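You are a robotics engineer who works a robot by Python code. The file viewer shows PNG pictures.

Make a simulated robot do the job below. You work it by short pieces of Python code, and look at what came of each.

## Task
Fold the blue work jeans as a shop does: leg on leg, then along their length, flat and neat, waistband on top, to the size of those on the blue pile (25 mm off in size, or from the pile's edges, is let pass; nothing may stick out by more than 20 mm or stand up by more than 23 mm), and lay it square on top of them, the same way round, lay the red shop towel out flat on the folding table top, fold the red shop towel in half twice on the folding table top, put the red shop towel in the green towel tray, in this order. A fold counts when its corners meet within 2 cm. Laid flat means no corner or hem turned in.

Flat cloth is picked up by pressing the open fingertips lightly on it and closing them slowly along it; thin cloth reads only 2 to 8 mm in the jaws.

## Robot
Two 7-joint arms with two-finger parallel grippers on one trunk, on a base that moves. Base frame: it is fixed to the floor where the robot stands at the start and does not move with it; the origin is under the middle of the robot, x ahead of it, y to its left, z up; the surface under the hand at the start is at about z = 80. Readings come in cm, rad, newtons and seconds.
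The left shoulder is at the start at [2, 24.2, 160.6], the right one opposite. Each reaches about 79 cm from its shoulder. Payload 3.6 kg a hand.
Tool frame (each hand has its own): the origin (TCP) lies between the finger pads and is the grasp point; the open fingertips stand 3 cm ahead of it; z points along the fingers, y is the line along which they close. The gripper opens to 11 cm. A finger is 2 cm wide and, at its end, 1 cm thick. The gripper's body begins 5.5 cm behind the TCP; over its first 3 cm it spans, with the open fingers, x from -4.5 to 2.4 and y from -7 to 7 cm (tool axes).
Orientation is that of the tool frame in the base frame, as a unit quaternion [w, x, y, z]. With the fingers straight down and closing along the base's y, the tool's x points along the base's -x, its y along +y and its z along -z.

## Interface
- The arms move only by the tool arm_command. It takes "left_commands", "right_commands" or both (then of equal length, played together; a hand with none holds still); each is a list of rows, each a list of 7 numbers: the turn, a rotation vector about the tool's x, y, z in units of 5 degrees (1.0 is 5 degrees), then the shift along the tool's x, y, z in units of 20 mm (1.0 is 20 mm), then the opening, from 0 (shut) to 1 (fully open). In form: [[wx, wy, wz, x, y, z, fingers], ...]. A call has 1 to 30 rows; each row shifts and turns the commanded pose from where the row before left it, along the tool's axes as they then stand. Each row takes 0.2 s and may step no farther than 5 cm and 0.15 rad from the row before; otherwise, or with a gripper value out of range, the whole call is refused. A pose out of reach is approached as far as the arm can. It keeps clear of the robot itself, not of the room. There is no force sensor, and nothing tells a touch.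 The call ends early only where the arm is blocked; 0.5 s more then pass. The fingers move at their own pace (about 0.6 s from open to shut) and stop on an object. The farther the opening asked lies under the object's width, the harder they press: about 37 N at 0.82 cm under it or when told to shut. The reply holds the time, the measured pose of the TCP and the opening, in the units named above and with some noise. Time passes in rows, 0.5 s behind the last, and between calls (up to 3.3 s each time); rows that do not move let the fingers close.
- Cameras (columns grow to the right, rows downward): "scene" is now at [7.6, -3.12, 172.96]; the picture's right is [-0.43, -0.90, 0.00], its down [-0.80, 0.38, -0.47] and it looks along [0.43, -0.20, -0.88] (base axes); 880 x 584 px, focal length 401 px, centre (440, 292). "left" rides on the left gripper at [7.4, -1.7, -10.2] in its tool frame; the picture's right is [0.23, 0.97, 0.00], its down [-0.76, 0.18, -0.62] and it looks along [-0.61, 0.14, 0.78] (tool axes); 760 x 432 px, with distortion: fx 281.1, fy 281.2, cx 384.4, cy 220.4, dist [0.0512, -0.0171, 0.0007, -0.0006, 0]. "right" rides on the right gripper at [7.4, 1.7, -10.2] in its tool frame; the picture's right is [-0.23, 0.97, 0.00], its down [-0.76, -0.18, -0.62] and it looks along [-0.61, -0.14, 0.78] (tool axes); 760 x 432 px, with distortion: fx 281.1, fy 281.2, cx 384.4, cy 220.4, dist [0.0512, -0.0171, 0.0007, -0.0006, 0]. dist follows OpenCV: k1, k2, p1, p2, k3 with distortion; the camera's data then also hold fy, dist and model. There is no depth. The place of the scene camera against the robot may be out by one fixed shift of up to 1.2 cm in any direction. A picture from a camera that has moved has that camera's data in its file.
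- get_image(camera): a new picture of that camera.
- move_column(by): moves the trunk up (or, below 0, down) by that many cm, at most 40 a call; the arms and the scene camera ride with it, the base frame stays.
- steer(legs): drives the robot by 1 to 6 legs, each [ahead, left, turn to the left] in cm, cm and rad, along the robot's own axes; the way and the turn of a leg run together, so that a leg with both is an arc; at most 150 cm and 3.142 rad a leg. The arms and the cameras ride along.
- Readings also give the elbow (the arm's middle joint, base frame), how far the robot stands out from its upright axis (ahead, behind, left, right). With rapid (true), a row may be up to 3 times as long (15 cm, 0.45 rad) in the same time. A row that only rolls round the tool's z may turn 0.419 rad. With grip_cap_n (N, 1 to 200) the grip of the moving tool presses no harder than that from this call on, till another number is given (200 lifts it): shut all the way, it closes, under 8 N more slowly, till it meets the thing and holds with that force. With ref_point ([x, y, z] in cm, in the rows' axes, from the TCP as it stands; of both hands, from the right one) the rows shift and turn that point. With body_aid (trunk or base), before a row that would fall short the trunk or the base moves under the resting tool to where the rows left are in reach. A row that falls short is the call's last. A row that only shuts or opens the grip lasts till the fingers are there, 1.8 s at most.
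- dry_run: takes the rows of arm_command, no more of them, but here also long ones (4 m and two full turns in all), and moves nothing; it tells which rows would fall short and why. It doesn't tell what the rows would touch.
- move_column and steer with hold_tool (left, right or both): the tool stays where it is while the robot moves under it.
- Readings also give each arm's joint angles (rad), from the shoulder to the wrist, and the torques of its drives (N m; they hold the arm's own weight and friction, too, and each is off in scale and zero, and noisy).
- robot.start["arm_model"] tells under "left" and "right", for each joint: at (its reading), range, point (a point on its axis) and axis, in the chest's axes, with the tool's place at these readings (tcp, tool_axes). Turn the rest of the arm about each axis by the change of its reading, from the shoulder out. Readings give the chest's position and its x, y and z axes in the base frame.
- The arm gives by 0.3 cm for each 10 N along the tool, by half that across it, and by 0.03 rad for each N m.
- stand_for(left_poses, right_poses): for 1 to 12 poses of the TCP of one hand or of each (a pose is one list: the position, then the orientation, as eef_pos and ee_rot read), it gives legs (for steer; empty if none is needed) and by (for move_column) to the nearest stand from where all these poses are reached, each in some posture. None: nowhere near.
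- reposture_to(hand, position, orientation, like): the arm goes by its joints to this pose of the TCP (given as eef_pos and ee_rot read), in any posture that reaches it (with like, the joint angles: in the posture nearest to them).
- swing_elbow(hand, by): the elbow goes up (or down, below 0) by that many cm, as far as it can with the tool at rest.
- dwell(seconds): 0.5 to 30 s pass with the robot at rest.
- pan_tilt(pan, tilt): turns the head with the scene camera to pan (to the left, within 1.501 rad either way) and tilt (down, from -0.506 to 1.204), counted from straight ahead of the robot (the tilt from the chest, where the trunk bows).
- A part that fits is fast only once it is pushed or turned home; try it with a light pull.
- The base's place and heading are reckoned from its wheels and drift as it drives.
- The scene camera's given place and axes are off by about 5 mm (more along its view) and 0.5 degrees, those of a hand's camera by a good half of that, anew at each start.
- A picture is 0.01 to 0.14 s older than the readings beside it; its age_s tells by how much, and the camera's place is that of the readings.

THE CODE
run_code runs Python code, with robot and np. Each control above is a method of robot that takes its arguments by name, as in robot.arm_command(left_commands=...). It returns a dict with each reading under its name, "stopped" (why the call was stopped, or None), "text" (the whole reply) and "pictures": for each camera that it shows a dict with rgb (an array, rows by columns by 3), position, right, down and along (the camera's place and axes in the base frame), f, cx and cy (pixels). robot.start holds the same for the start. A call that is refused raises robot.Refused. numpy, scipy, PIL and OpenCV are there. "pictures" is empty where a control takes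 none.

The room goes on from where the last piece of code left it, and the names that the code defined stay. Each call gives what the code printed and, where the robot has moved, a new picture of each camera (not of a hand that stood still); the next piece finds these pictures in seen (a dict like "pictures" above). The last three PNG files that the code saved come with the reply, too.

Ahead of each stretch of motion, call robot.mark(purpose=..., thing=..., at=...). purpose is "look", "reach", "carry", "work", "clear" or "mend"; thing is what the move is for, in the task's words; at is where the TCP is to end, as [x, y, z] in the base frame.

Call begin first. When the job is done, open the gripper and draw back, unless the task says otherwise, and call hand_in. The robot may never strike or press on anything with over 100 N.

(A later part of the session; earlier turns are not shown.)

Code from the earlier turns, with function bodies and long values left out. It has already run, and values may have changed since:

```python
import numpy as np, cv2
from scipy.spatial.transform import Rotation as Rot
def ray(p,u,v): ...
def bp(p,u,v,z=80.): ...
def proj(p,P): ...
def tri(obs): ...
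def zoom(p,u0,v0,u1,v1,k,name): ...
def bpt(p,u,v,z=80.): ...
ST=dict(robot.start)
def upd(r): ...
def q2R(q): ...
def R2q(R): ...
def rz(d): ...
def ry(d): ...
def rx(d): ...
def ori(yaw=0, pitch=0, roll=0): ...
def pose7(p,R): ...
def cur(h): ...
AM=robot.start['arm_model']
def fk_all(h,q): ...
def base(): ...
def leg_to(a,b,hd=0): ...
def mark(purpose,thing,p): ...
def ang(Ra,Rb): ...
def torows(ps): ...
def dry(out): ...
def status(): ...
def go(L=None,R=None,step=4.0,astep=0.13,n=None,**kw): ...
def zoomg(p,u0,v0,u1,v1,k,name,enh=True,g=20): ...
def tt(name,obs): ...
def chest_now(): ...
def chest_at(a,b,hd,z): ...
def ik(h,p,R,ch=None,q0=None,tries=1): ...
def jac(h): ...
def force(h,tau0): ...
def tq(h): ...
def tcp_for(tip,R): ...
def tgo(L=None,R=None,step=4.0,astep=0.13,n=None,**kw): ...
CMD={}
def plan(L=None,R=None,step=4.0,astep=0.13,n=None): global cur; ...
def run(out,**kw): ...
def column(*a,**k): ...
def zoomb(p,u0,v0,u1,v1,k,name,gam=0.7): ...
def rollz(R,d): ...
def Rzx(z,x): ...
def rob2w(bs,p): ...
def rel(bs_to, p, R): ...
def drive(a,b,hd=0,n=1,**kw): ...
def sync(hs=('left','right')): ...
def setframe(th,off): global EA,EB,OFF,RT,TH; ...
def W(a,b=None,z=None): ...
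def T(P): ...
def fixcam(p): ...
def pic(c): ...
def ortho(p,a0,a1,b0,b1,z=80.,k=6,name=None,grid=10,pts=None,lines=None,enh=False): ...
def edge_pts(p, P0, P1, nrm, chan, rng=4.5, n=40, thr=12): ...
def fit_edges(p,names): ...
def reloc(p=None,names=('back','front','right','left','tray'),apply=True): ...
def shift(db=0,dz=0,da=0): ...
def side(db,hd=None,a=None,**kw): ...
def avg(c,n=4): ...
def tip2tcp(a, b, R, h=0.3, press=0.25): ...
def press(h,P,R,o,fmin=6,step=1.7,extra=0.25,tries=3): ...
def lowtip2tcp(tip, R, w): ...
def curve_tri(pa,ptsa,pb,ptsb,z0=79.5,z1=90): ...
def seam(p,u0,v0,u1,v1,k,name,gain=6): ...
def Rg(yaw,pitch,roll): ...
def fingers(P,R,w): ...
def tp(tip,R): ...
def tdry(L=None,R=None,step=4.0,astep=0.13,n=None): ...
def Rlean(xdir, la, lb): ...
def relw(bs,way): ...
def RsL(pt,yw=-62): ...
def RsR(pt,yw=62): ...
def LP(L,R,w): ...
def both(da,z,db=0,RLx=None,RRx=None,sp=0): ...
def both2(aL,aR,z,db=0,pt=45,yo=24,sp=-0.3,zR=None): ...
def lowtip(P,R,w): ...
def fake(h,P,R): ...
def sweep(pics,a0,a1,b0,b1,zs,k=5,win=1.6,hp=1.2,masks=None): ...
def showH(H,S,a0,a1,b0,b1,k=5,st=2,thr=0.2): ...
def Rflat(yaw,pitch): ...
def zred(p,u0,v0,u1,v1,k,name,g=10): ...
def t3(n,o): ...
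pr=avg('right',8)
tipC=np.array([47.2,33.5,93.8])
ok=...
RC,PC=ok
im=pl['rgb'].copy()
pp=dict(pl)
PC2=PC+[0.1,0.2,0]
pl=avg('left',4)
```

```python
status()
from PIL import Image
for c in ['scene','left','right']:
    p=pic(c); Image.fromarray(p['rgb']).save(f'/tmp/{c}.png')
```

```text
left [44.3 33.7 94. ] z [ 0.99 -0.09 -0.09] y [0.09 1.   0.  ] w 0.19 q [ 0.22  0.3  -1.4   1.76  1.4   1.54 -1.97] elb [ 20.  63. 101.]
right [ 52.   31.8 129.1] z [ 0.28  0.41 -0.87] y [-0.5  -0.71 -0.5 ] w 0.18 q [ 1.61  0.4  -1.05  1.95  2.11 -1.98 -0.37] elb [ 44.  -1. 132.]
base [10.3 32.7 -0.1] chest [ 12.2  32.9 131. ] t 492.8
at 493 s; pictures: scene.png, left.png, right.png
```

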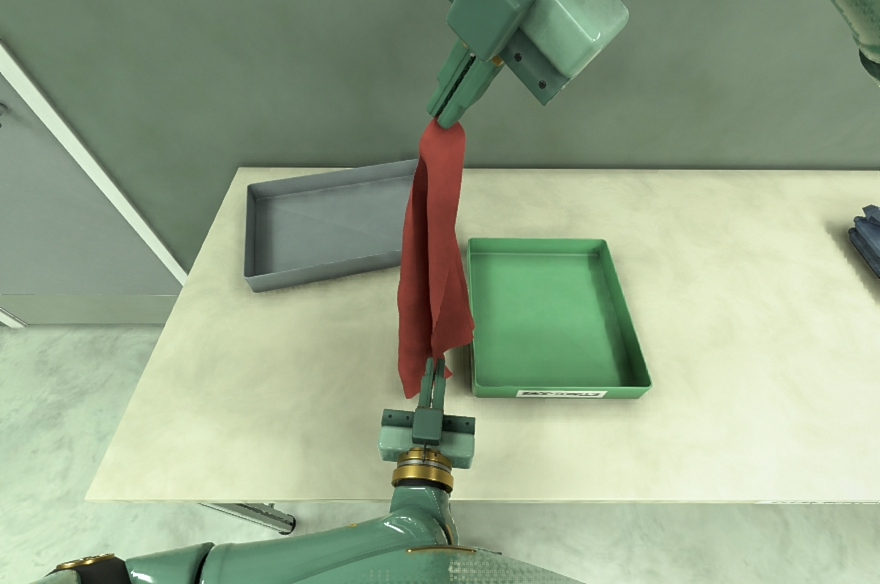

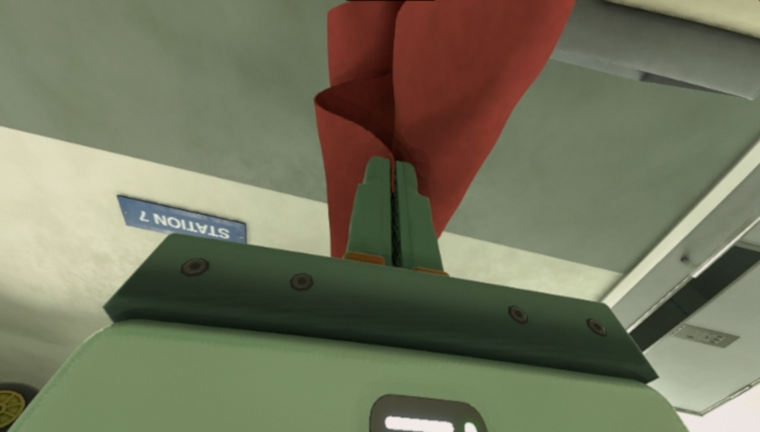

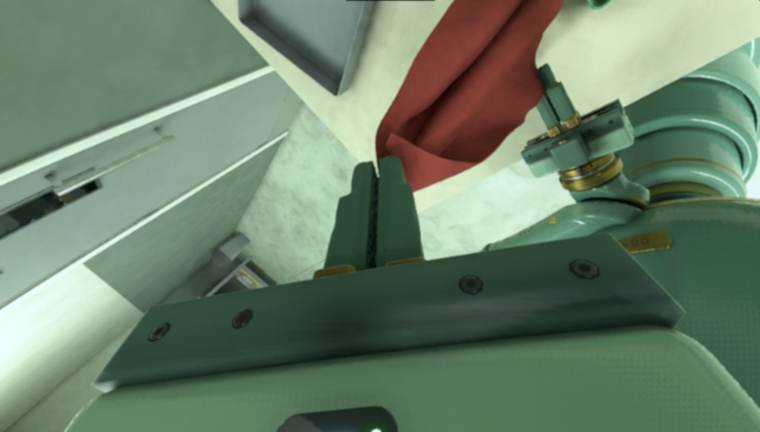

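```python
print(np.array(AM['left']['range']).round(2).tolist()); print(np.array(AM['right']['range']).round(2).tolist())
PL,RL=CMD['left']; PR,RR_=CMD['right']
print(PL,RL.round(2),PR,RR_.round(2))
def slerp(A,B,t): return A@Rot.from_rotvec(t*Rot.from_matrix(A.T@B).as_rotvec()).as_matrix()
RLh=Rlean(90,28,-8)
Lw=[((48,42,106),slerp(RL,RLh,.35),0),((51,46,124),slerp(RL,RLh,.8),0),((51,42,141),RLh,0)]
Rw=[((52,29,130),RR_,0),((52,27,132),RR_,0),((52,26,134),RR_,0)]
print(tdry(L=Lw,R=Rw,step=3.5))
q=None
for p,R,o in Lw:
    e,q=ik('left',p,R,q0=q); print(e,q)
```

```text
[[-1.15, 2.97], [-0.4, 2.57], [-2.57, 2.57], [0.03, 2.51], [-2.86, 2.86], [-2.86, 2.86], [-3.0, 3.0]]
[[-1.15, 2.97], [-0.4, 2.57], [-2.57, 2.57], [0.03, 2.51], [-2.86, 2.86], [-2.86, 2.86], [-3.0, 3.0]]
[44.32278837 33.96047227 94.06146723] [[-0.09  0.09  0.99]
 [ 0.01  1.   -0.09]
 [-1.    0.   -0.09]] [ 52.  32. 129.] [[ 0.82 -0.5   0.29]
 [-0.57 -0.71  0.41]
 [-0.   -0.5  -0.87]]
left hand would fall short: row 7, 8, 9, 10, 11, 12, 13, 14, 15, 16 (row 7: joint 4 at its end (1 is at the shoulder); short by 2.8 cm and 0.105 rad; another posture of the arm reaches the last pose; with body_aid the robot looks for a place from which the rows are in reach)
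0.0 [ 0.65  0.73 -1.38  2.43  2.27  1.61 -2.74]
11.23 [ 1.7   0.65 -1.81  2.48  2.83  1.96 -2.97]
21.92 [ 2.06  0.52 -1.82  2.48  2.83  2.01 -2.97]
at 493 s; pictures: scene
```

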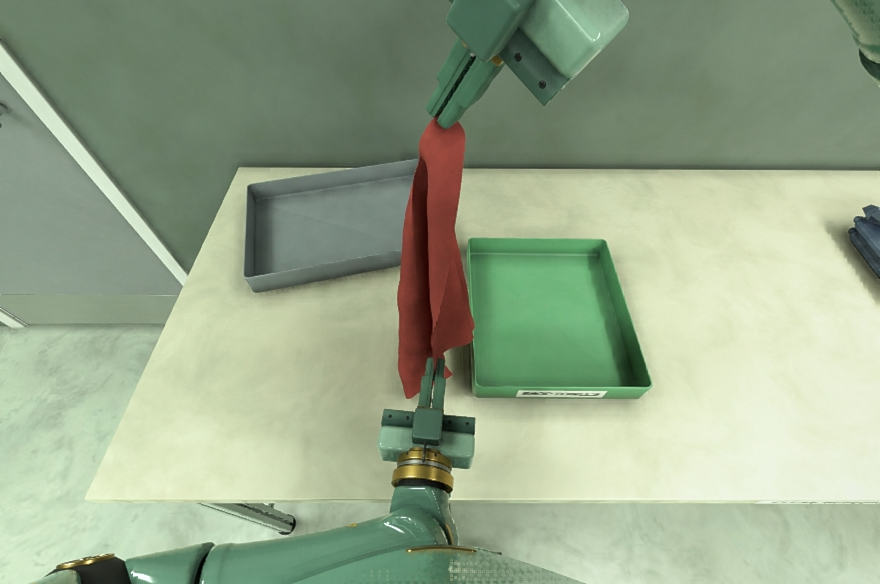

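```python
def iks(h,p,R,ch=None,N=30,seed=0):
    rg=np.array(AM[h]['range']); rng=np.random.default_rng(seed); out=[]
    for i in range(N):
        q0=np.r_[ST[h+'_joint angles'][:4]+rng.normal(0,.4,4),rng.uniform(-2.6,2.6,3)]
        e,q=ik(h,p,R,ch,q0)
        if e<0.2: out.append(q)
    return out
for q in iks('left',(51,42,141),RLh,N=14): print(q)
print()
for q in iks('left',(40,49,84),rollz(ori(-20,45),90) if rollz(ori(-20,45),90)[1,0]>0 else rollz(ori(-20,45),-90),N=14): print(q)
```

```text
[ 2.2   0.54 -1.33  1.86 -2.11  2.1   2.27]
[ 2.01  0.48 -1.1   1.86 -2.43  2.4   2.09]
[ 2.57  0.54 -1.78  1.86  2.47 -1.64  0.24]
[ 2.6   0.54 -1.82  1.86  2.48 -1.61  0.21]
[ 2.24  0.55 -1.38  1.86  2.45 -2.04  0.52]
[ 2.18  0.54 -1.31  1.86  2.46 -2.12  0.57]
[ 2.19  0.54 -1.31  1.86 -2.13  2.12  2.26]
[ 1.87  0.39 -0.9   1.86  2.77 -2.83  1.13]

[-0.41  0.41 -0.44  2.05  2.82  0.8   1.7 ]
[-0.47  0.27 -0.31  2.05  0.21 -0.79 -1.29]
[ 0.75  0.83 -1.95  2.05  2.34  1.25  2.95]
[ 0.12  0.83 -1.18  2.05 -0.14 -1.02 -0.07]
[-0.2   0.67 -0.77  2.05 -0.07 -0.89 -0.5 ]
[-0.38  0.47 -0.5   2.05  0.06 -0.81 -0.91]
[-0.26  0.62 -0.69  2.05 -0.04 -0.86 -0.61]
[-0.52  0.08 -0.18  2.05  0.35 -0.81 -1.6 ]
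[ 0.2   0.85 -1.28  2.05 -0.15 -1.05  0.01]
[-0.18  0.69 -0.8   2.05  2.59  0.9   2.21]
[-0.14  0.71 -0.84  2.05  2.57  0.91  2.26]
at 493 s; pictures: none, as the robot has not moved
```

```python
for h in ('left','right'):
    p,R,pts,axs=fk_all(h,np.zeros(7)); print(h,p.round(1),R.round(2).tolist()); print(np.c_[pts.round(1),axs.round(2)])
def FK(h,q,ch=None):
    cp,cR=ch or chest_now(); p,R,pts,axs=fk_all(h,q); return cp+cR@p,cR@R,(cR@pts.T).T+cp
q0=np.array(ST['left_joint angles'])
for qt in ([2.24,0.55,-1.38,1.86,2.45,-2.04,0.52],):
    for t in np.linspace(0,1,11):
        p,R,pts=FK('left',q0+t*(np.array(qt)-q0)); print(round(t,1),p.round(0),'z',R[:,2].round(2),'x',R[:,0].round(2),'elb',pts[3].round(0))
```

```text
left [  2.   24.2 -79. ] [[-1.0, -0.0, 0.0], [-0.0, 1.0, -0.0], [-0.0, -0.0, -1.0]]
[[  2.    17.4    0.     0.    -1.     0.  ]
 [  2.    24.2    0.     1.     0.     0.  ]
 [  2.    24.2   -9.3   -0.     0.     1.  ]
 [  4.9   24.2  -31.2    0.    -1.     0.  ]
 [  2.    24.2  -40.4   -0.     0.     1.  ]
 [  2.    24.2  -60.    -0.    -0.87   0.5 ]
 [  2.    24.2  -65.5   -0.     0.     1.  ]]
right [  2.  -24.2 -79. ] [[-1.0, -0.0, 0.0], [-0.0, 1.0, -0.0], [-0.0, -0.0, -1.0]]
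[[  2.   -17.4    0.     0.    -1.     0.  ]
 [  2.   -24.1    0.    -1.    -0.    -0.  ]
 [  2.   -24.1   -9.3    0.    -0.    -1.  ]
 [  4.9  -24.2  -31.2   -0.    -1.     0.  ]
 [  2.   -24.2  -40.4    0.    -0.    -1.  ]
 [  2.   -24.2  -60.     0.    -0.87  -0.5 ]
 [  2.   -24.2  -65.5    0.    -0.    -1.  ]]
0.0 [44. 34. 94.] z [ 0.99 -0.09 -0.09] x [-0.08  0.01 -1.  ] elb [ 20.  63. 101.]
0.1 [ 50.  30. 100.] z [ 0.93 -0.36  0.11] x [ 0.08 -0.08 -0.99] elb [ 26.  64. 103.]
0.2 [ 53.  26. 107.] z [ 0.76 -0.61  0.22] x [ 0.16 -0.15 -0.98] elb [ 31.  65. 106.]
0.3 [ 54.  23. 112.] z [ 0.53 -0.82  0.22] x [ 0.16 -0.16 -0.97] elb [ 35.  66. 110.]
0.4 [ 54.  21. 117.] z [ 0.3  -0.95  0.11] x [ 0.14 -0.07 -0.99] elb [ 39.  67. 114.]
0.5 [ 53.  21. 120.] z [ 0.11 -0.99 -0.08] x [ 0.14  0.1  -0.99] elb [ 42.  67. 120.]
0.6 [ 52.  23. 123.] z [-0.01 -0.94 -0.33] x [ 0.16  0.32 -0.93] elb [ 43.  68. 126.]
0.7 [ 52.  26. 126.] z [-0.01 -0.81 -0.58] x [ 0.18  0.57 -0.8 ] elb [ 43.  69. 132.]
0.8 [ 52.  31. 130.] z [ 0.08 -0.62 -0.78] x [ 0.18  0.78 -0.6 ] elb [ 42.  70. 137.]
0.9 [ 52.  36. 134.] z [ 0.25 -0.38 -0.89] x [ 0.13  0.93 -0.36] elb [ 40.  70. 143.]
1.0 [ 51.  42. 141.] z [ 0.47 -0.12 -0.87] x [-0.    0.99 -0.14] elb [ 37.  71. 147.]
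at 493 s; pictures: none, as the robot has not moved
```

```python
def Rzx(z,x):
    z=np.array(z,float); z/=np.linalg.norm(z); x=np.array(x,float); x=x-z*(x@z); x/=np.linalg.norm(x)
    return np.c_[x,np.cross(z,x),z]
def qpath(h,way,ch=None,q0=None,start=None,nsub=6,verbose=True):
    q=np.array(q0 if q0 is not None else ST[h+'_joint angles']); P,R=start or CMD[h]
    for p,Rn,o in way:
        for t in np.linspace(0,1,nsub+1)[1:]:
            e,q=ik(h,np.array(P)+t*(np.array(p)-np.array(P)),slerp(R,Rn,t),ch,q)
        if verbose: print(np.round(p,0),e,q)
        P,R=np.array(p,float),Rn
    return q
B1=Rzx((1,-.35,-.1),(-.2,-1,-.5)); B2=Rzx((.8,-.6,-.1),(-.4,-.6,.8)); BH=Rzx((.6,-.75,-.3),(0,0,1))
BS=Rzx((.45,-.85,-.25),(-.1,0,1)); BF=Rzx((.6,-.75,-.25),(-.4,0,1)); BE=RsL(45,-62)
wayB=[((49,38,106),B1,0),((52,41,123),B2,0),((52,38,141),BH,0),((55,49,125),BS,0),((76,49,117),BF,0),((35,49,83),BE,0)]
qpath('left',wayB)
print(tdry(L=wayB,step=8,astep=.3))
```

```text
[ 49  38 106] 0.0 [ 0.43  0.6  -1.3   2.24  1.93  1.28 -1.03]
[ 52  41 123] 0.92 [ 1.72  0.92 -1.95  2.48  2.58  1.06  0.77]
[ 52  38 141] 0.04 [ 2.94  0.6  -2.49  2.25  2.83  0.14  2.7 ]
[ 55  49 125] 0.0 [ 1.94  1.24 -1.97  2.17  2.64 -0.25  2.09]
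[ 76  49 117] 0.0 [ 1.43  0.73 -1.53  1.28  2.75 -0.42  1.65]
[35 49 83] 0.0 [ 0.11  1.   -1.13  1.99  0.54 -0.36  1.68]
left hand would fall short: row 8, 9, 10, 11 (row 8: joint 4 at its end (1 is at the shoulder); short by 1.6 cm and 0.105 rad; another posture of the arm reaches the last pose; with body_aid the robot looks for a place from which the rows are in reach)
at 493 s; pictures: scene
```

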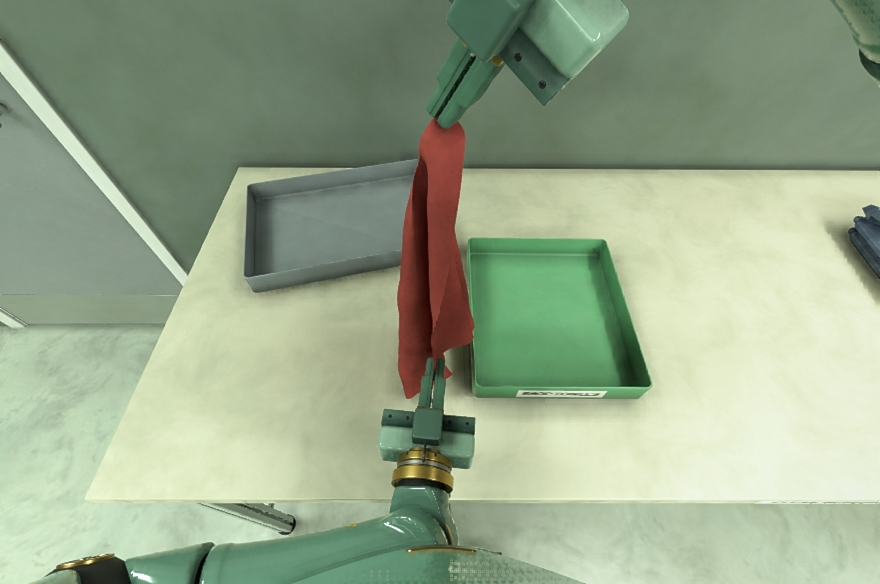

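```python
RLs=Rlean(90,32,-12); PLs=np.array([56,48.5,126.])
RRs=Rzx((.30,.85,-.42),(-.35,0.3,1)); PRs=np.array([55,17.5,124.])
print('left'); 
for q in iks('left',PLs,RLs,N=10): print(q)
print('right')
for q in iks('right',PRs,RRs,N=10): print(q)
```

```text
left
[ 1.15  0.48 -0.56  2.14  2.83  2.83  1.4 ]
[ 1.15  0.48 -0.56  2.14  2.83  2.83  1.4 ]
[ 1.38  0.7  -0.88  2.14 -2.77  2.23  2.04]
[ 1.91  0.85 -1.51  2.14  1.86 -1.63  0.31]
[ 1.77  0.84 -1.35  2.14  1.88 -1.77  0.35]
right
[ 1.91  1.17 -1.86  2.06  2.53 -0.57  2.04]
[ 1.19  1.13 -1.01  2.06 -1.4   0.87 -1.17]
[ 1.63  1.19 -1.54  2.06 -1.12  0.67 -1.27]
[ 1.06  1.09 -0.84  2.06 -1.5   0.96 -1.16]
[ 1.17  1.13 -0.98  2.06 -1.41  0.89 -1.17]
[ 1.57  1.18 -1.47  2.06 -1.16  0.69 -1.25]
[ 1.6   1.18 -1.5   2.06 -1.14  0.68 -1.26]
[ 2.22  1.1  -2.25  2.06 -0.51  0.47 -1.67]
[ 2.43  0.99 -2.54  2.06 -0.02  0.44 -2.09]
at 493 s; pictures: none, as the robot has not moved
```

```python
qL0=np.array(ST['left_joint angles']); qR0=np.array(ST['right_joint angles'])
qL1=np.array([1.91,0.85,-1.51,2.14,1.86,-1.63,0.31]); qR1=np.array([1.7,1.17,-1.65,2.06,2.3,-0.65,2.0])
N=8; Lw=[]; Rw=[]
Lpos=np.array([PL,(48,37,98),(52,42,103),(55,45,108),(56,46,113),(56,46.5,117),(56,47,121),(56,48,124),PLs])
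for i in range(1,N+1):
    t=i/N
    p,R,_=FK('left',qL0+t*(qL1-qL0)); p2,R2,_=FK('right',qR0+t*(qR1-qR0))
    print(i,'L',p.round(0),R[:,2].round(2),R[:,0].round(2),'| R',p2.round(0),R2[:,2].round(2),R2[:,0].round(2))
    s=t*t*(3-2*t)
    Lw.append((Lpos[i],R if i<N else RLs,0)); Rw.append((PR+(PRs-PR)*t,R2 if i<N else RRs,0))
print([round(np.linalg.norm(l[0]-r[0]),1) for l,r in zip(Lw,Rw)])
print(tdry(L=Lw,step=4,astep=.13)); print(tdry(R=Rw,step=4,astep=.13)); print(tdry(L=Lw,R=Rw,step=4,astep=.13))
qpath('left',Lw,nsub=3); qpath('right',Rw,nsub=3)
```

```text
1 L [ 49.  30. 102.] [ 0.9  -0.41  0.15] [ 0.13 -0.08 -0.99] | R [ 52.  31. 127.] [ 0.21  0.44 -0.87] [ 0.55 -0.79 -0.27]
2 L [ 51.  27. 108.] [ 0.68 -0.69  0.25] [ 0.23 -0.13 -0.96] | R [ 51.  29. 126.] [ 0.14  0.49 -0.86] [ 0.14 -0.87 -0.48]
3 L [ 51.  25. 112.] [ 0.41 -0.89  0.18] [ 0.26 -0.07 -0.96] | R [ 52.  28. 125.] [ 0.1   0.56 -0.83] [-0.3  -0.77 -0.56]
4 L [ 50.  25. 114.] [ 0.2  -0.98 -0.04] [ 0.27  0.1  -0.96] | R [ 52.  26. 124.] [ 0.08  0.63 -0.78] [-0.7  -0.52 -0.49]
5 L [ 51.  28. 115.] [ 0.11 -0.93 -0.34] [ 0.28  0.36 -0.89] | R [ 52.  24. 123.] [ 0.09  0.69 -0.71] [-0.94 -0.17 -0.28]
6 L [ 52.  34. 117.] [ 0.16 -0.77 -0.62] [ 0.28  0.64 -0.72] | R [ 53.  22. 123.] [ 0.13  0.76 -0.64] [-0.98  0.19  0.02]
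7 L [ 54.  40. 120.] [ 0.32 -0.5  -0.8 ] [ 0.19  0.87 -0.46] | R [ 54.  20. 122.] [ 0.21  0.8  -0.56] [-0.8   0.47  0.37]
8 L [ 56.  48. 126.] [ 0.53 -0.18 -0.83] [ 0.    0.98 -0.21] | R [ 55.  17. 122.] [ 0.31  0.82 -0.48] [-0.45  0.57  0.69]
[31.4, 28.3, 26.6, 25.3, 25.3, 26.3, 28.7, 31.1]
OK
OK
OK
[48. 37. 98.] 0.0 [ 0.48  0.56 -1.55  1.82  1.33  1.26 -1.5 ]
[ 52.  42. 103.] 0.0 [ 0.82  0.82 -1.71  1.83  1.1   1.02 -0.9 ]
[ 55.  45. 108.] 0.0 [ 1.23  0.93 -1.93  1.77  0.73  0.91 -0.31]
[ 56.  46. 113.] 0.0 [ 1.67  0.94 -2.2   1.78  0.42  0.84  0.16]
[ 56.  46. 117.] 0.0 [ 2.11  0.84 -2.49  1.83  0.22  0.75  0.52]
[ 56.  47. 121.] 0.0 [ 2.39  0.78 -2.54  1.92 -0.27  0.61  1.19]
[ 56.  48. 124.] 0.0 [ 2.6   0.69 -2.54  2.03 -0.94  0.59  2.01]
[ 56.  48. 126.] 0.0 [ 2.74  0.52 -2.54  2.14 -1.57  0.7   2.79]
[ 52.  30. 128.] 0.0 [ 1.61  0.48 -1.08  1.92  2.16 -1.87 -0.08]
[ 53.  28. 128.] 0.0 [ 1.61  0.57 -1.11  1.91  2.22 -1.76  0.23]
[ 53.  27. 127.] 0.0 [ 1.6   0.66 -1.14  1.9   2.26 -1.64  0.53]
[ 54.  25. 126.] 0.0 [ 1.58  0.76 -1.17  1.91  2.29 -1.51  0.84]
[ 54.  23. 126.] 0.0 [ 1.56  0.86 -1.2   1.93  2.3  -1.36  1.16]
[ 54.  21. 125.] 0.0 [ 1.53  0.96 -1.24  1.97  2.3  -1.19  1.48]
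[ 55.  19. 125.] 0.0 [ 1.52  1.07 -1.29  2.02  2.27 -1.    1.82]
[ 55.  18. 124.] 0.0 [ 1.49  1.18 -1.37  2.06  2.31 -0.73  2.29]
at 493 s; pictures: scene
```

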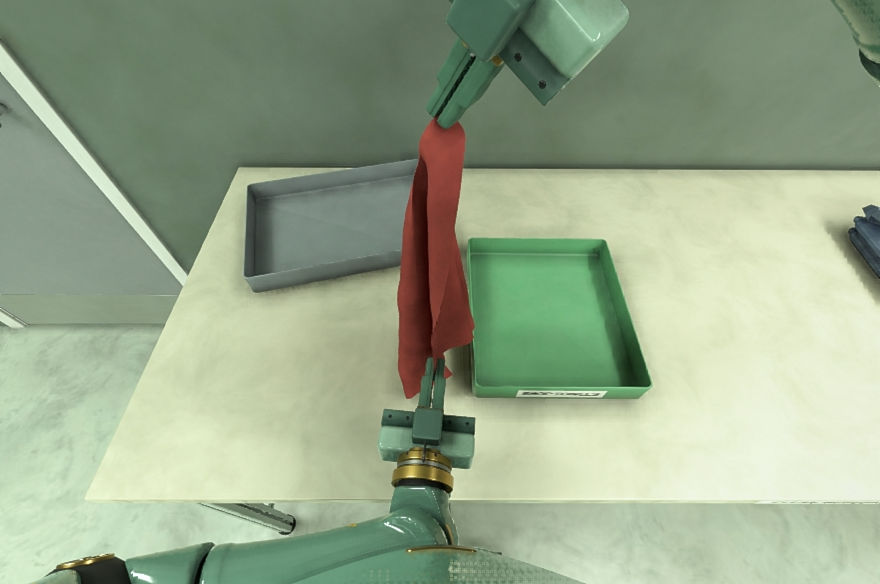

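```python
def dry(L=None,R=None):
    kk={}
    if L: kk['left_commands']=torows([(CMD['left'][0],CMD['left'][1],0)]+[(np.array(p,float),R_,o) for p,R_,o in L])
    if R: kk['right_commands']=torows([(CMD['right'][0],CMD['right'][1],0)]+[(np.array(p,float),R_,o) for p,R_,o in R])
    r=robot.dry_run(**kk); return r
RLf=Rlean(90,50,-12); RLe=Rlean(90,48,-18)
RRf=Rzx((.5,.75,-.42),(-.7,0.3,.6)); RRe=Rzx((.33,.62,-.7),(-1,0.3,0))
Lc=[((66,48.5,122),slerp(RLs,RLf,.5),0),((75,48.5,116),RLf,0),((65,48.5,108),RLf,0),((55,48.5,99),RLf,0),((45,48.5,90),RLe,0),((36,48.5,83),RLe,0)]
Rc=[((66,17,120),slerp(RRs,RRf,.5),0),((75,17,114),RRf,0),((65,17,106),RRf,0),((55,17,98),slerp(RRf,RRe,.4),0),((46,17,90),slerp(RRf,RRe,.8),0),((38,17,83),RRe,0)]
r=dry(L=Lw+Lc); print(r['text']); print({k:v for k,v in r.items() if k!='text'})
r=dry(R=Rw+Rc); print(r['text'])
```

```text
left hand would fall short: row 11, 12, 13, 14 (row 11: joint 5, 7 at its end (1 is at the shoulder); short by 3.4 cm and 0.0 rad; another posture of the arm reaches the last pose; with body_aid the robot looks for a place from which the rows are in reach)
{'stopped': None, 'left hand would fall short': 'row 11, 12, 13, 14 (row 11: joint 5, 7 at its end (1 is at the shoulder); short by 3.4 cm and 0.0 rad; another posture of the arm reaches the last pose; with body_aid the robot looks for a place from which the rows are in reach)', 'pictures': {}}
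every row is in reach
at 493 s; pictures: scene
```

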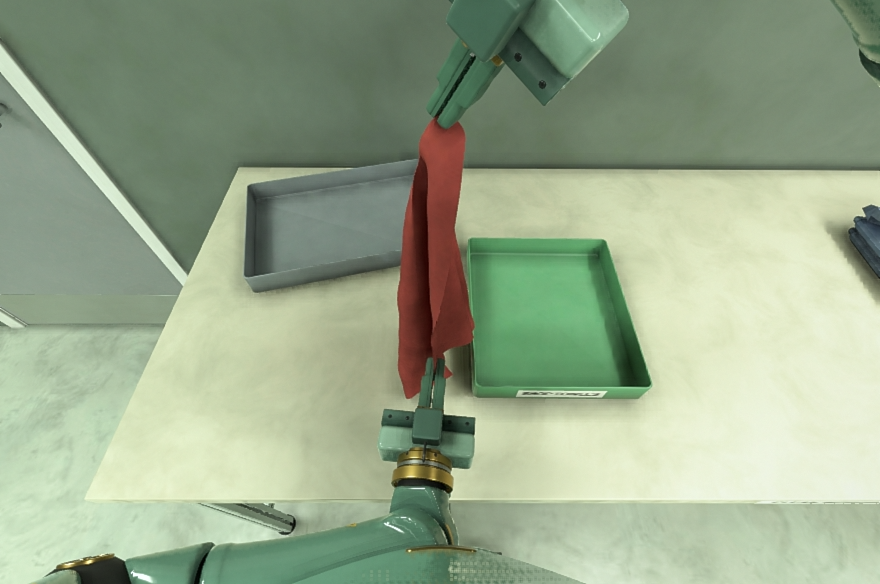

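```python
import time
from scipy.interpolate import CubicSpline
def mkL(da,db,dz,tilt,yaw,N=22):
    out=[]
    ts=np.linspace(0,1,9); cs=CubicSpline(ts,Lpos)
    for i in range(1,N+1):
        t=i/N; p,R,_=FK('left',qL0+t*(qL1-qL0)); w=np.sin(np.pi*t)
        _,Re,_=FK('left',qL1); _,Rs,_=FK('left',qL0)
        R=slerp(np.eye(3),RLs@Re.T,t)@slerp(np.eye(3),RL@Rs.T,1-t)@R
        R=rz(yaw*w)@rx(tilt*w)@R
        out.append((cs(t)+w*np.array([da,db,dz]),R,0))
    return out
t0=time.time(); good=[]
for tilt in (0,8,16,24,32):
    line=[]
    for yaw in (-10,0,10,20,30,40):
        w=mkL(0,0,0,tilt,yaw); tx=dry(L=w+Lc)['text']
        line.append('OK' if 'every row' in tx else tx.split('row ')[1].split(',')[0].split(' ')[0])
    print(tilt,line)
print(time.time()-t0)
```

```text
0 ['25', '25', '25', '25', 'OK', '15']
8 ['25', '25', '25', '25', '15', '15']
16 ['25', '25', '25', 'OK', '14', '13']
24 ['25', '25', 'OK', 'OK', '13', '12']
32 ['25', 'OK', 'OK', '12', '11', '11']
30.41541361808777
at 493 s; pictures: scene
```

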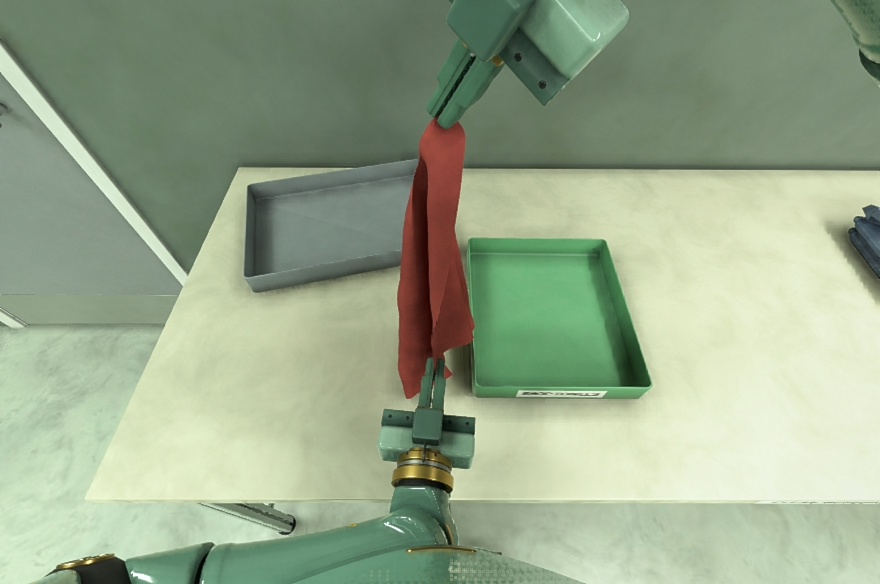

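```python
N=24
Lw2=mkL(0,0,0,24,15,N)
Rw2=[]
_,Re,_=FK('right',qR1); _,Rs,_=FK('right',qR0)
for i in range(1,N+1):
    t=i/N; _,R,_=FK('right',qR0+t*(qR1-qR0)); R=slerp(np.eye(3),RRs@Re.T,t)@slerp(np.eye(3),RR_@Rs.T,1-t)@R
    s=t*t*(3-2*t); Rw2.append((PR+(PRs-PR)*s,R,0))
rowsL=torows([(PL,RL,0)]+Lw2); rowsR=torows([(PR,RR_,0)]+Rw2)
print(max(np.linalg.norm(r[:3]) for r in rowsL)*np.radians(5),max(np.linalg.norm(r[:3]) for r in rowsR)*np.radians(5))
print([round(np.linalg.norm(l[0]+3*l[1][:,2]-r[0]-3*r[1][:,2]),1) for l,r in zip(Lw2,Rw2)])
tx=dry(L=Lw2+Lc,R=Rw2+Rc)['text']; print(tx)
```

```text
0.11624209168195743 0.17718698897554078
[31.5, 29.9, 28.2, 26.6, 25.3, 24.3, 23.6, 23.0, 22.4, 21.9, 21.6, 21.4, 21.4, 21.7, 22.0, 22.5, 23.1, 23.8, 24.6, 25.6, 26.4, 27.2, 27.7, 28.0]
every row is in reach
at 493 s; pictures: scene
```

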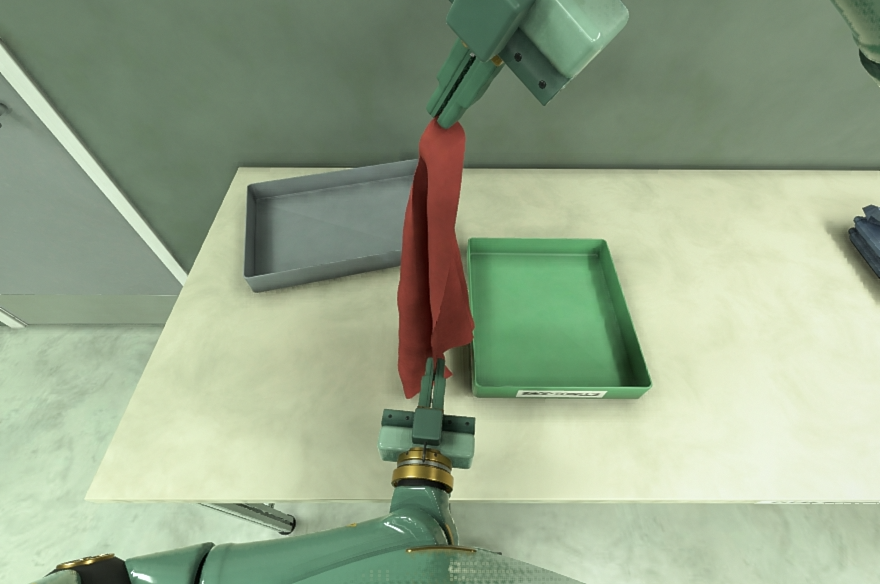

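```python
N=30; Rw2=[]
for i in range(1,N+1):
    t=i/N; _,R,_=FK('right',qR0+t*(qR1-qR0)); R=slerp(np.eye(3),RRs@Re.T,t)@slerp(np.eye(3),RR_@Rs.T,1-t)@R
    s=t*t*(3-2*t); Rw2.append((PR+(PRs-PR)*s,R,0))
Lw3=Lw2+[Lw2[-1]]*6
tx=dry(L=Lw3,R=Rw2)['text']; print(tx)
assert 'every row' in tx
mark('work','red shop towel',PLs)
run({'left':[(PL,RL,0)]+Lw3,'right':[(PR,RR_,0)]+Rw2}); status()
```

```text
every row is in reach
left err [-0.11 -0.16  0.14] 0.3 w 0.19 rows 30
right err [ 0.02 -0.23 -0.23] 0.5 w 0.18 rows 30
left [ 55.9  48.3 126.1] z [ 0.53 -0.18 -0.83] y [0.85 0.11 0.52] w 0.19 q [ 2.48  0.73 -2.19  2.14  1.87 -1.09  0.16] elb [ 32.  76. 148.]
right [ 55.   17.3 123.8] z [ 0.31  0.85 -0.42] y [ 0.92 -0.15  0.37] w 0.18 q [ 1.48  1.18 -1.36  2.07  2.3  -0.72  2.29] elb [ 29. -19. 129.]
base [10.3 32.7 -0.1] chest [ 12.3  32.8 131. ] t 499.2
at 499 s; pictures: scene, right, left
```

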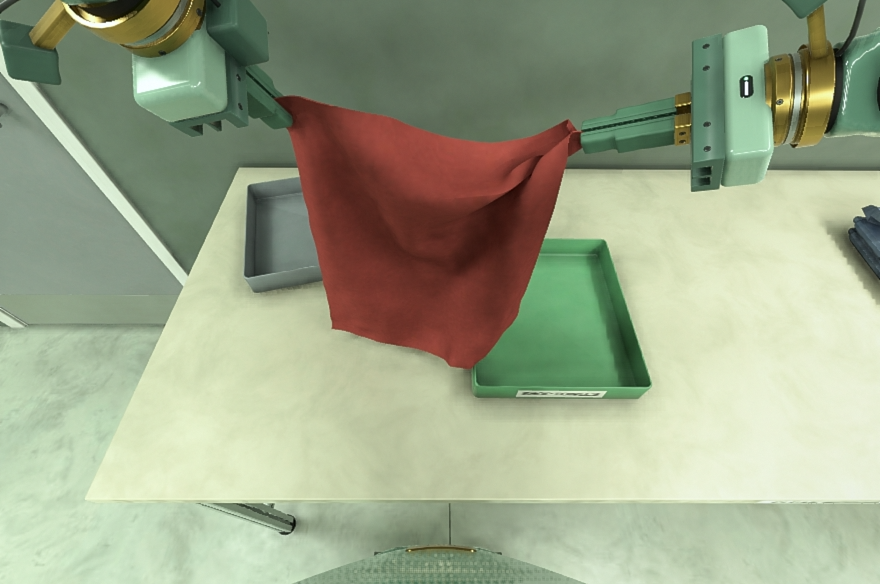

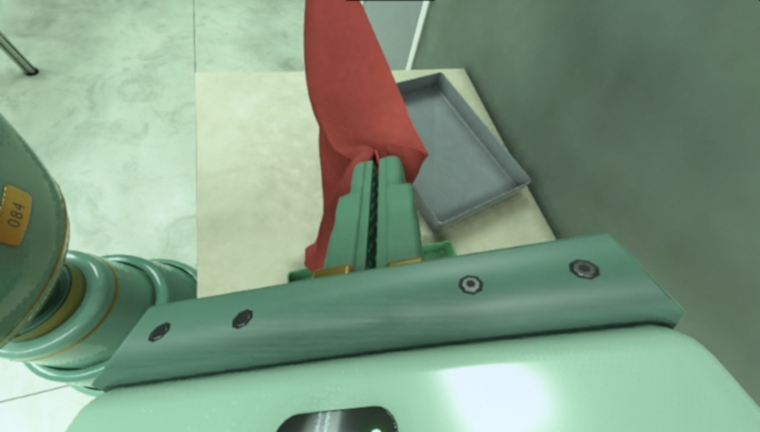

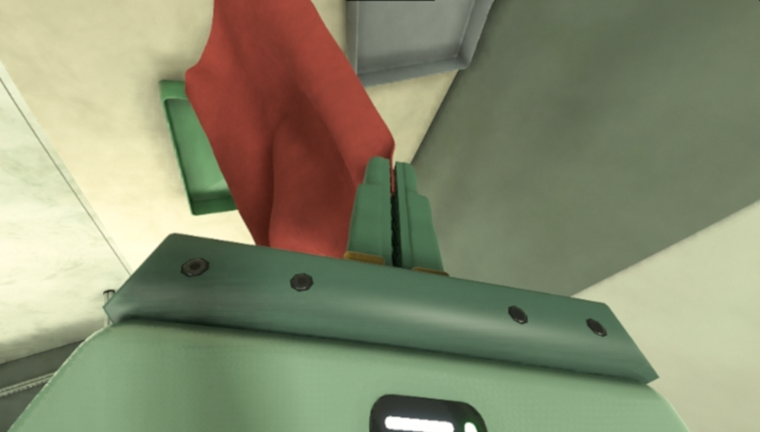

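```python
ps=avg('scene',6); pr=avg('right',4); pl=avg('left',4)
zred(ps,470,95,620,215,7,'/tmp/a.png'); zred(pr,290,60,460,220,6,'/tmp/b.png'); zred(ps,250,70,600,390,3,'/tmp/c.png',g=20)
```

```text
at 500 s; pictures: a.png, b.png, c.png
```

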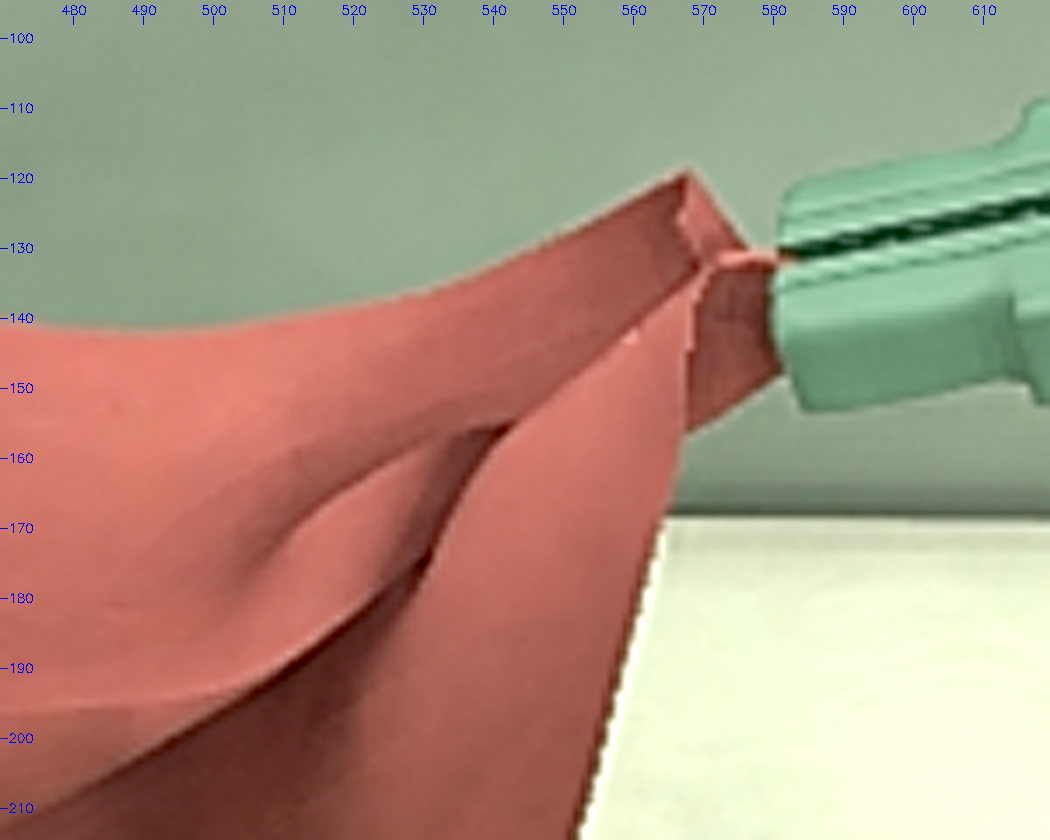

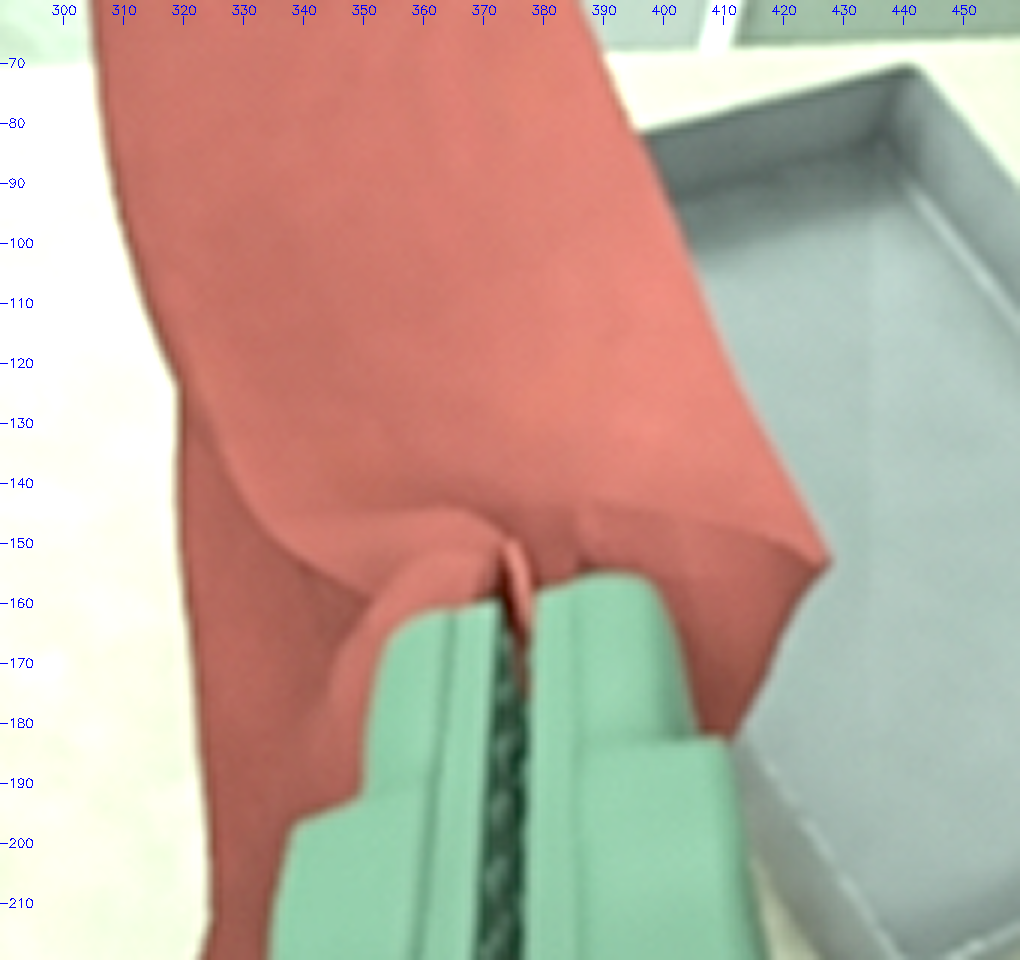

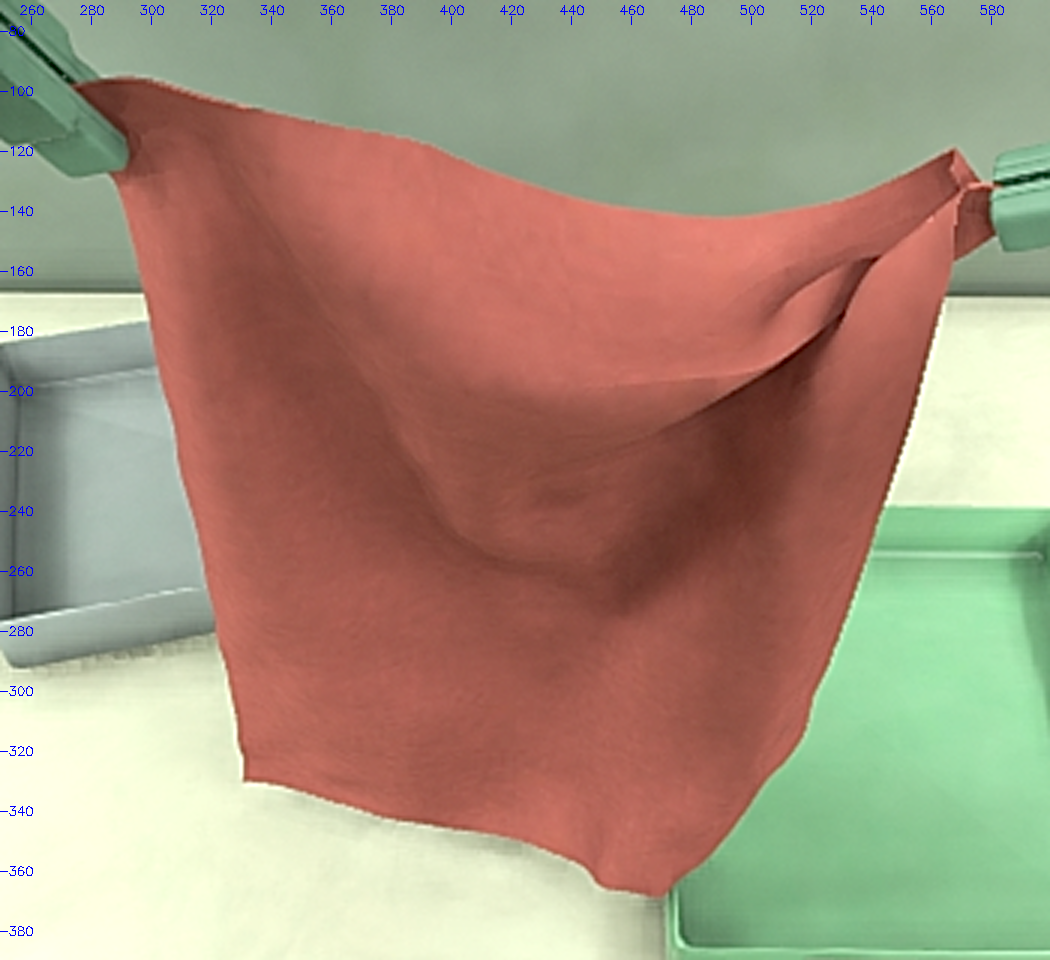

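```python
A=tt('apex',[(ps,568,119.3),(pr,428,153)])
B=tt('tab top',[(ps,571,131.5),(pr,374.5,149.5)])
C3=tt('C3',[(ps,331,330),(pl,213,5)])
D=tt('bulge',[(ps,468,367),(pl,186,72)])
D2=tt('bulge',[(ps,468,367),(pr,306,255)])
P,R=cur('right')
for X in (A,B): print((R.T@(X-P)).round(1))
zred(pl,150,0,430,260,4,'/tmp/a.png',g=20); zred(pr,280,120,460,300,5,'/tmp/b.png')
```

```text
apex [ 58.4  20.8 122.9] [(-0.9, -2.1), (-2.2, 3.4)]
tab top [ 55.4  21.1 123.4] [(-0.5, -0.9), (-0.9, 1.5)]
C3 [51.9 46.7 97.5] [(9.8, -13.6), (-27.5, -25.0)]
bulge [52.1 28.5 79.8] [(-2.7, 3.4), (4.8, 4.4)]
bulge [49.9 28.9 86.4] [(-2.1, -2.0), (-1.4, 2.3)]
[0.2 2.3 4.4]
[ 1.5 -0.4  3.6]
at 500 s; pictures: a.png, b.png
```

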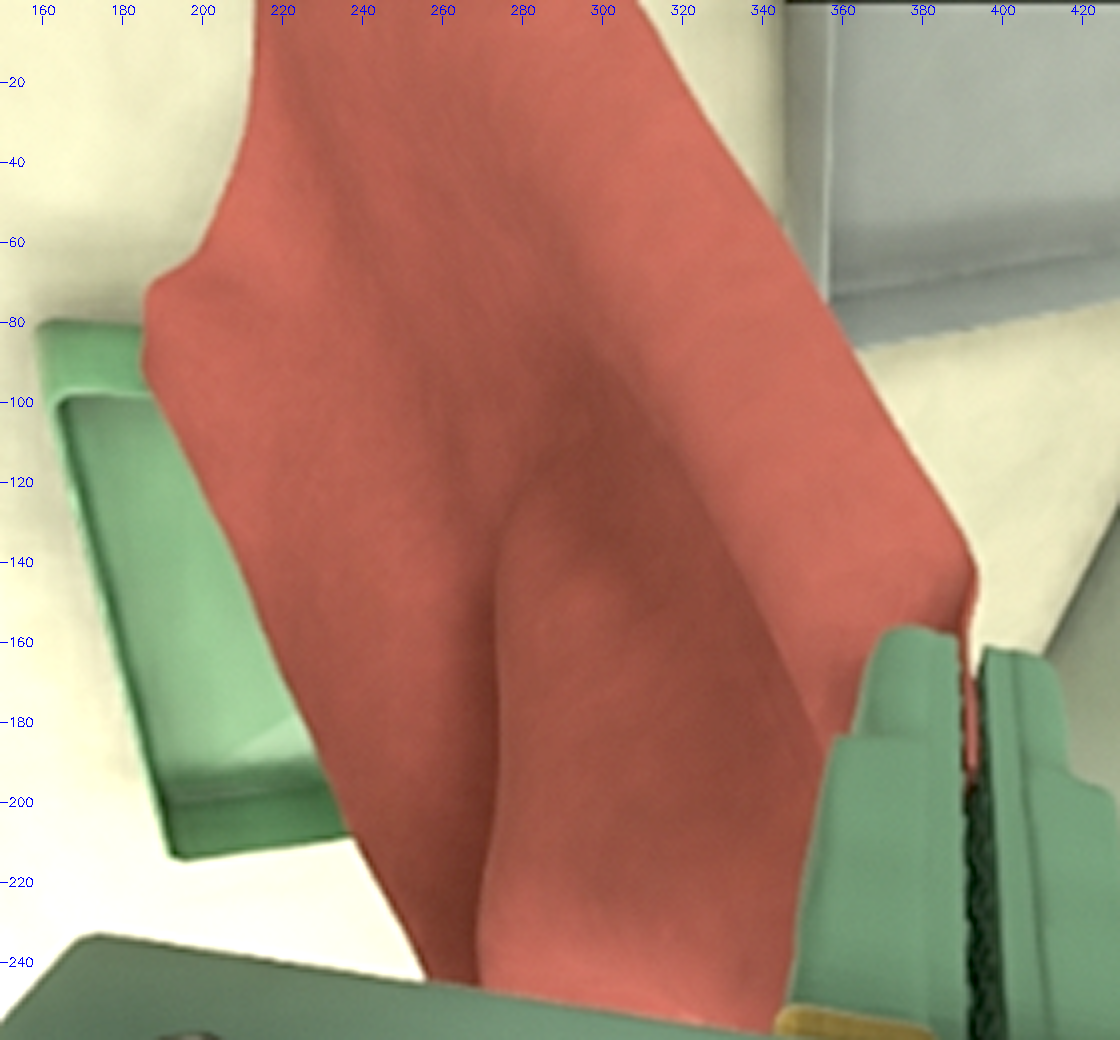

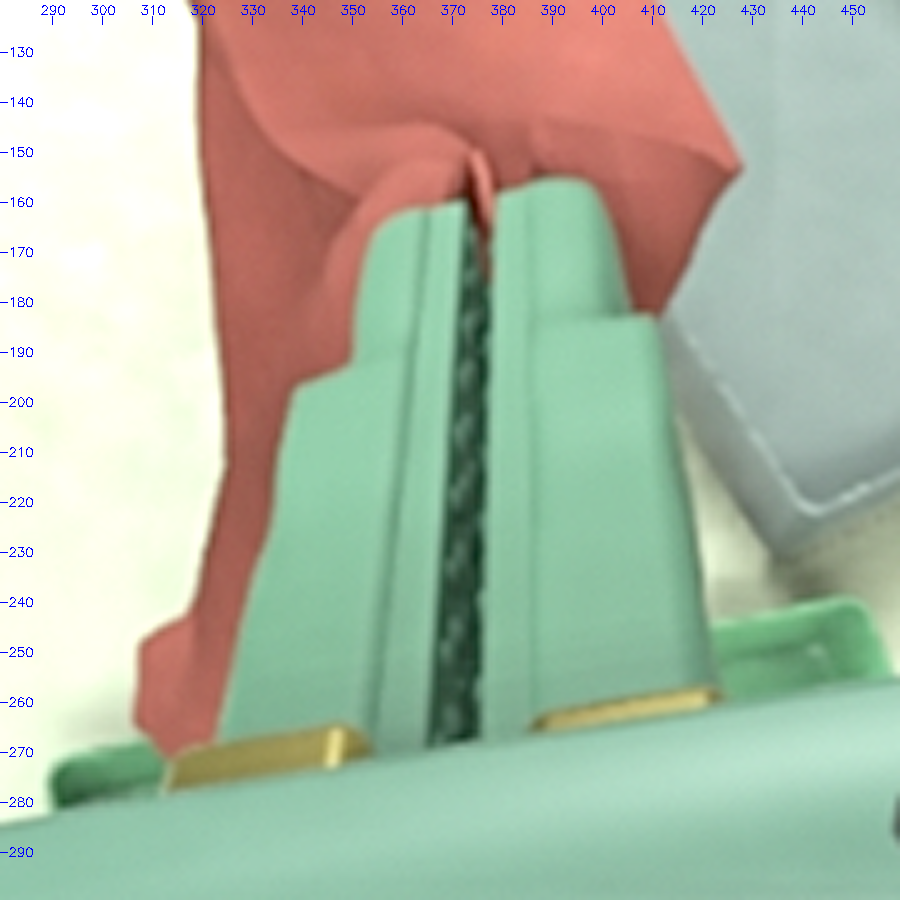

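```python
RLh=Rlean(90,40,-15); PLh=np.array([56,40,144.])
RRg=Rzx((.35,.92,-.15),(0,0,1))
Lw=[((56,42,140),slerp(RLs,RLh,.7),0),(PLh,RLh,0),(PLh,RLh,0),(PLh,RLh,0)]
Rw=[((55.5,26,133),RRs,0),((55.5,28,134),RRs,0),((54.5,25,134),RRs,0.45),((49,12,112),RRg,0.5)]
print(tdry(L=Lw,R=Rw,n=[6,3,3,10]))
# continuation for the left
Lc2=[((56,49,126),RLs,0)]+Lc
print(dry(L=Lw[:2]+Lc2)['text'])
qpath('left',Lw); qpath('right',Rw)
```

```text
OK
every row is in reach
[ 56  42 140] 0.0 [ 2.66  0.54 -2.02  1.89  2.21 -1.24  0.14]
[ 56.  40. 144.] 0.0 [ 2.69  0.47 -1.98  1.78  2.27 -1.28  0.13]
[ 56.  40. 144.] 0.0 [ 2.69  0.47 -1.98  1.78  2.27 -1.28  0.14]
[ 56.  40. 144.] 0.0 [ 2.69  0.47 -1.98  1.78  2.27 -1.28  0.14]
[ 56.  26. 133.] 0.0 [ 1.78  0.92 -1.42  2.02  2.13 -0.75  2.75]
[ 56.  28. 134.] 0.0 [ 1.82  0.86 -1.44  2.    2.08 -0.74  2.83]
[ 54.  25. 134.] 0.0 [ 1.8   0.96 -1.4   2.05  2.16 -0.78  2.76]
[ 49  12 112] 0.0 [ 0.21  1.27 -0.53  2.09  2.83 -0.63  1.67]
at 500 s; pictures: scene
```

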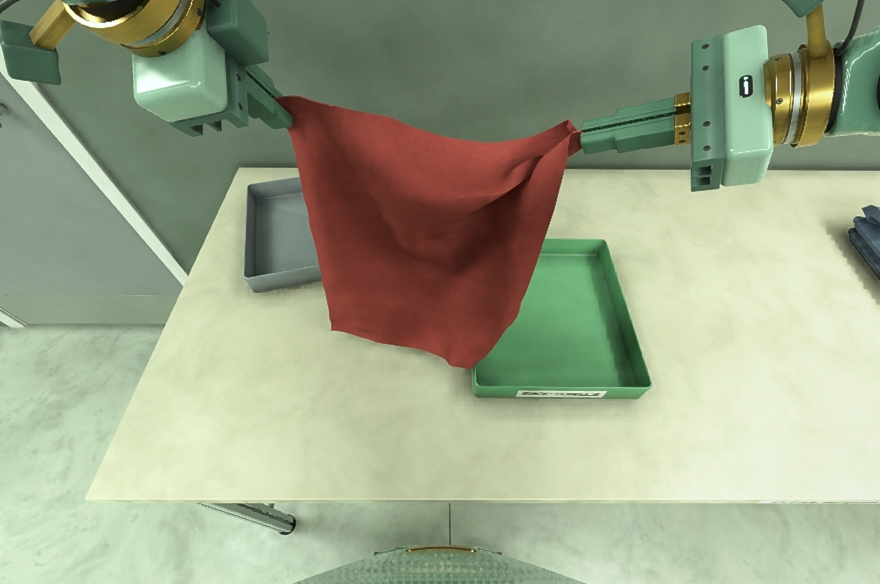

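```python
RLh=Rlean(90,38,-15); PLh=np.array([56,41,145.])
RRg=Rzx((.35,.92,-.15),(0,0,1))
Lw=[((56,44,138),slerp(RLs,RLh,.7),0),(PLh,RLh,0),(PLh,RLh,0),(PLh,RLh,0)]
Rw=[((55.5,24,126),RRs,0),((55.5,29,121),slerp(RRs,RRg,.4),0),((55,27.5,120.5),slerp(RRs,RRg,.5),0.45),((50,16,111),RRg,0.5)]
mark('reach','red shop towel',(50,16,111))
tgo(L=Lw,R=Rw,n=[5,4,3,7]); status()
```

```text
left err [ 0.09 -0.35  0.02] 0.5 w 0.19 rows 19
right err [ 0.    0.04 -0.32] 0.2 w 5.48 rows 19
left [ 56.1  40.6 145. ] z [ 0.61 -0.2  -0.76] y [0.79 0.15 0.59] w 0.19 q [ 2.66  0.49 -1.92  1.73  2.34 -1.38  0.1 ] elb [ 30.  69. 155.]
right [ 50.   16.  110.7] z [ 0.35  0.92 -0.15] y [ 0.93 -0.36  0.  ] w 5.48 q [ 0.39  1.18 -0.74  2.09  2.67 -0.51  1.73] elb [ 21. -19. 119.]
base [10.3 32.7 -0.1] chest [ 12.4  32.8 130.8] t 504.6
at 505 s; pictures: scene, right, left
```

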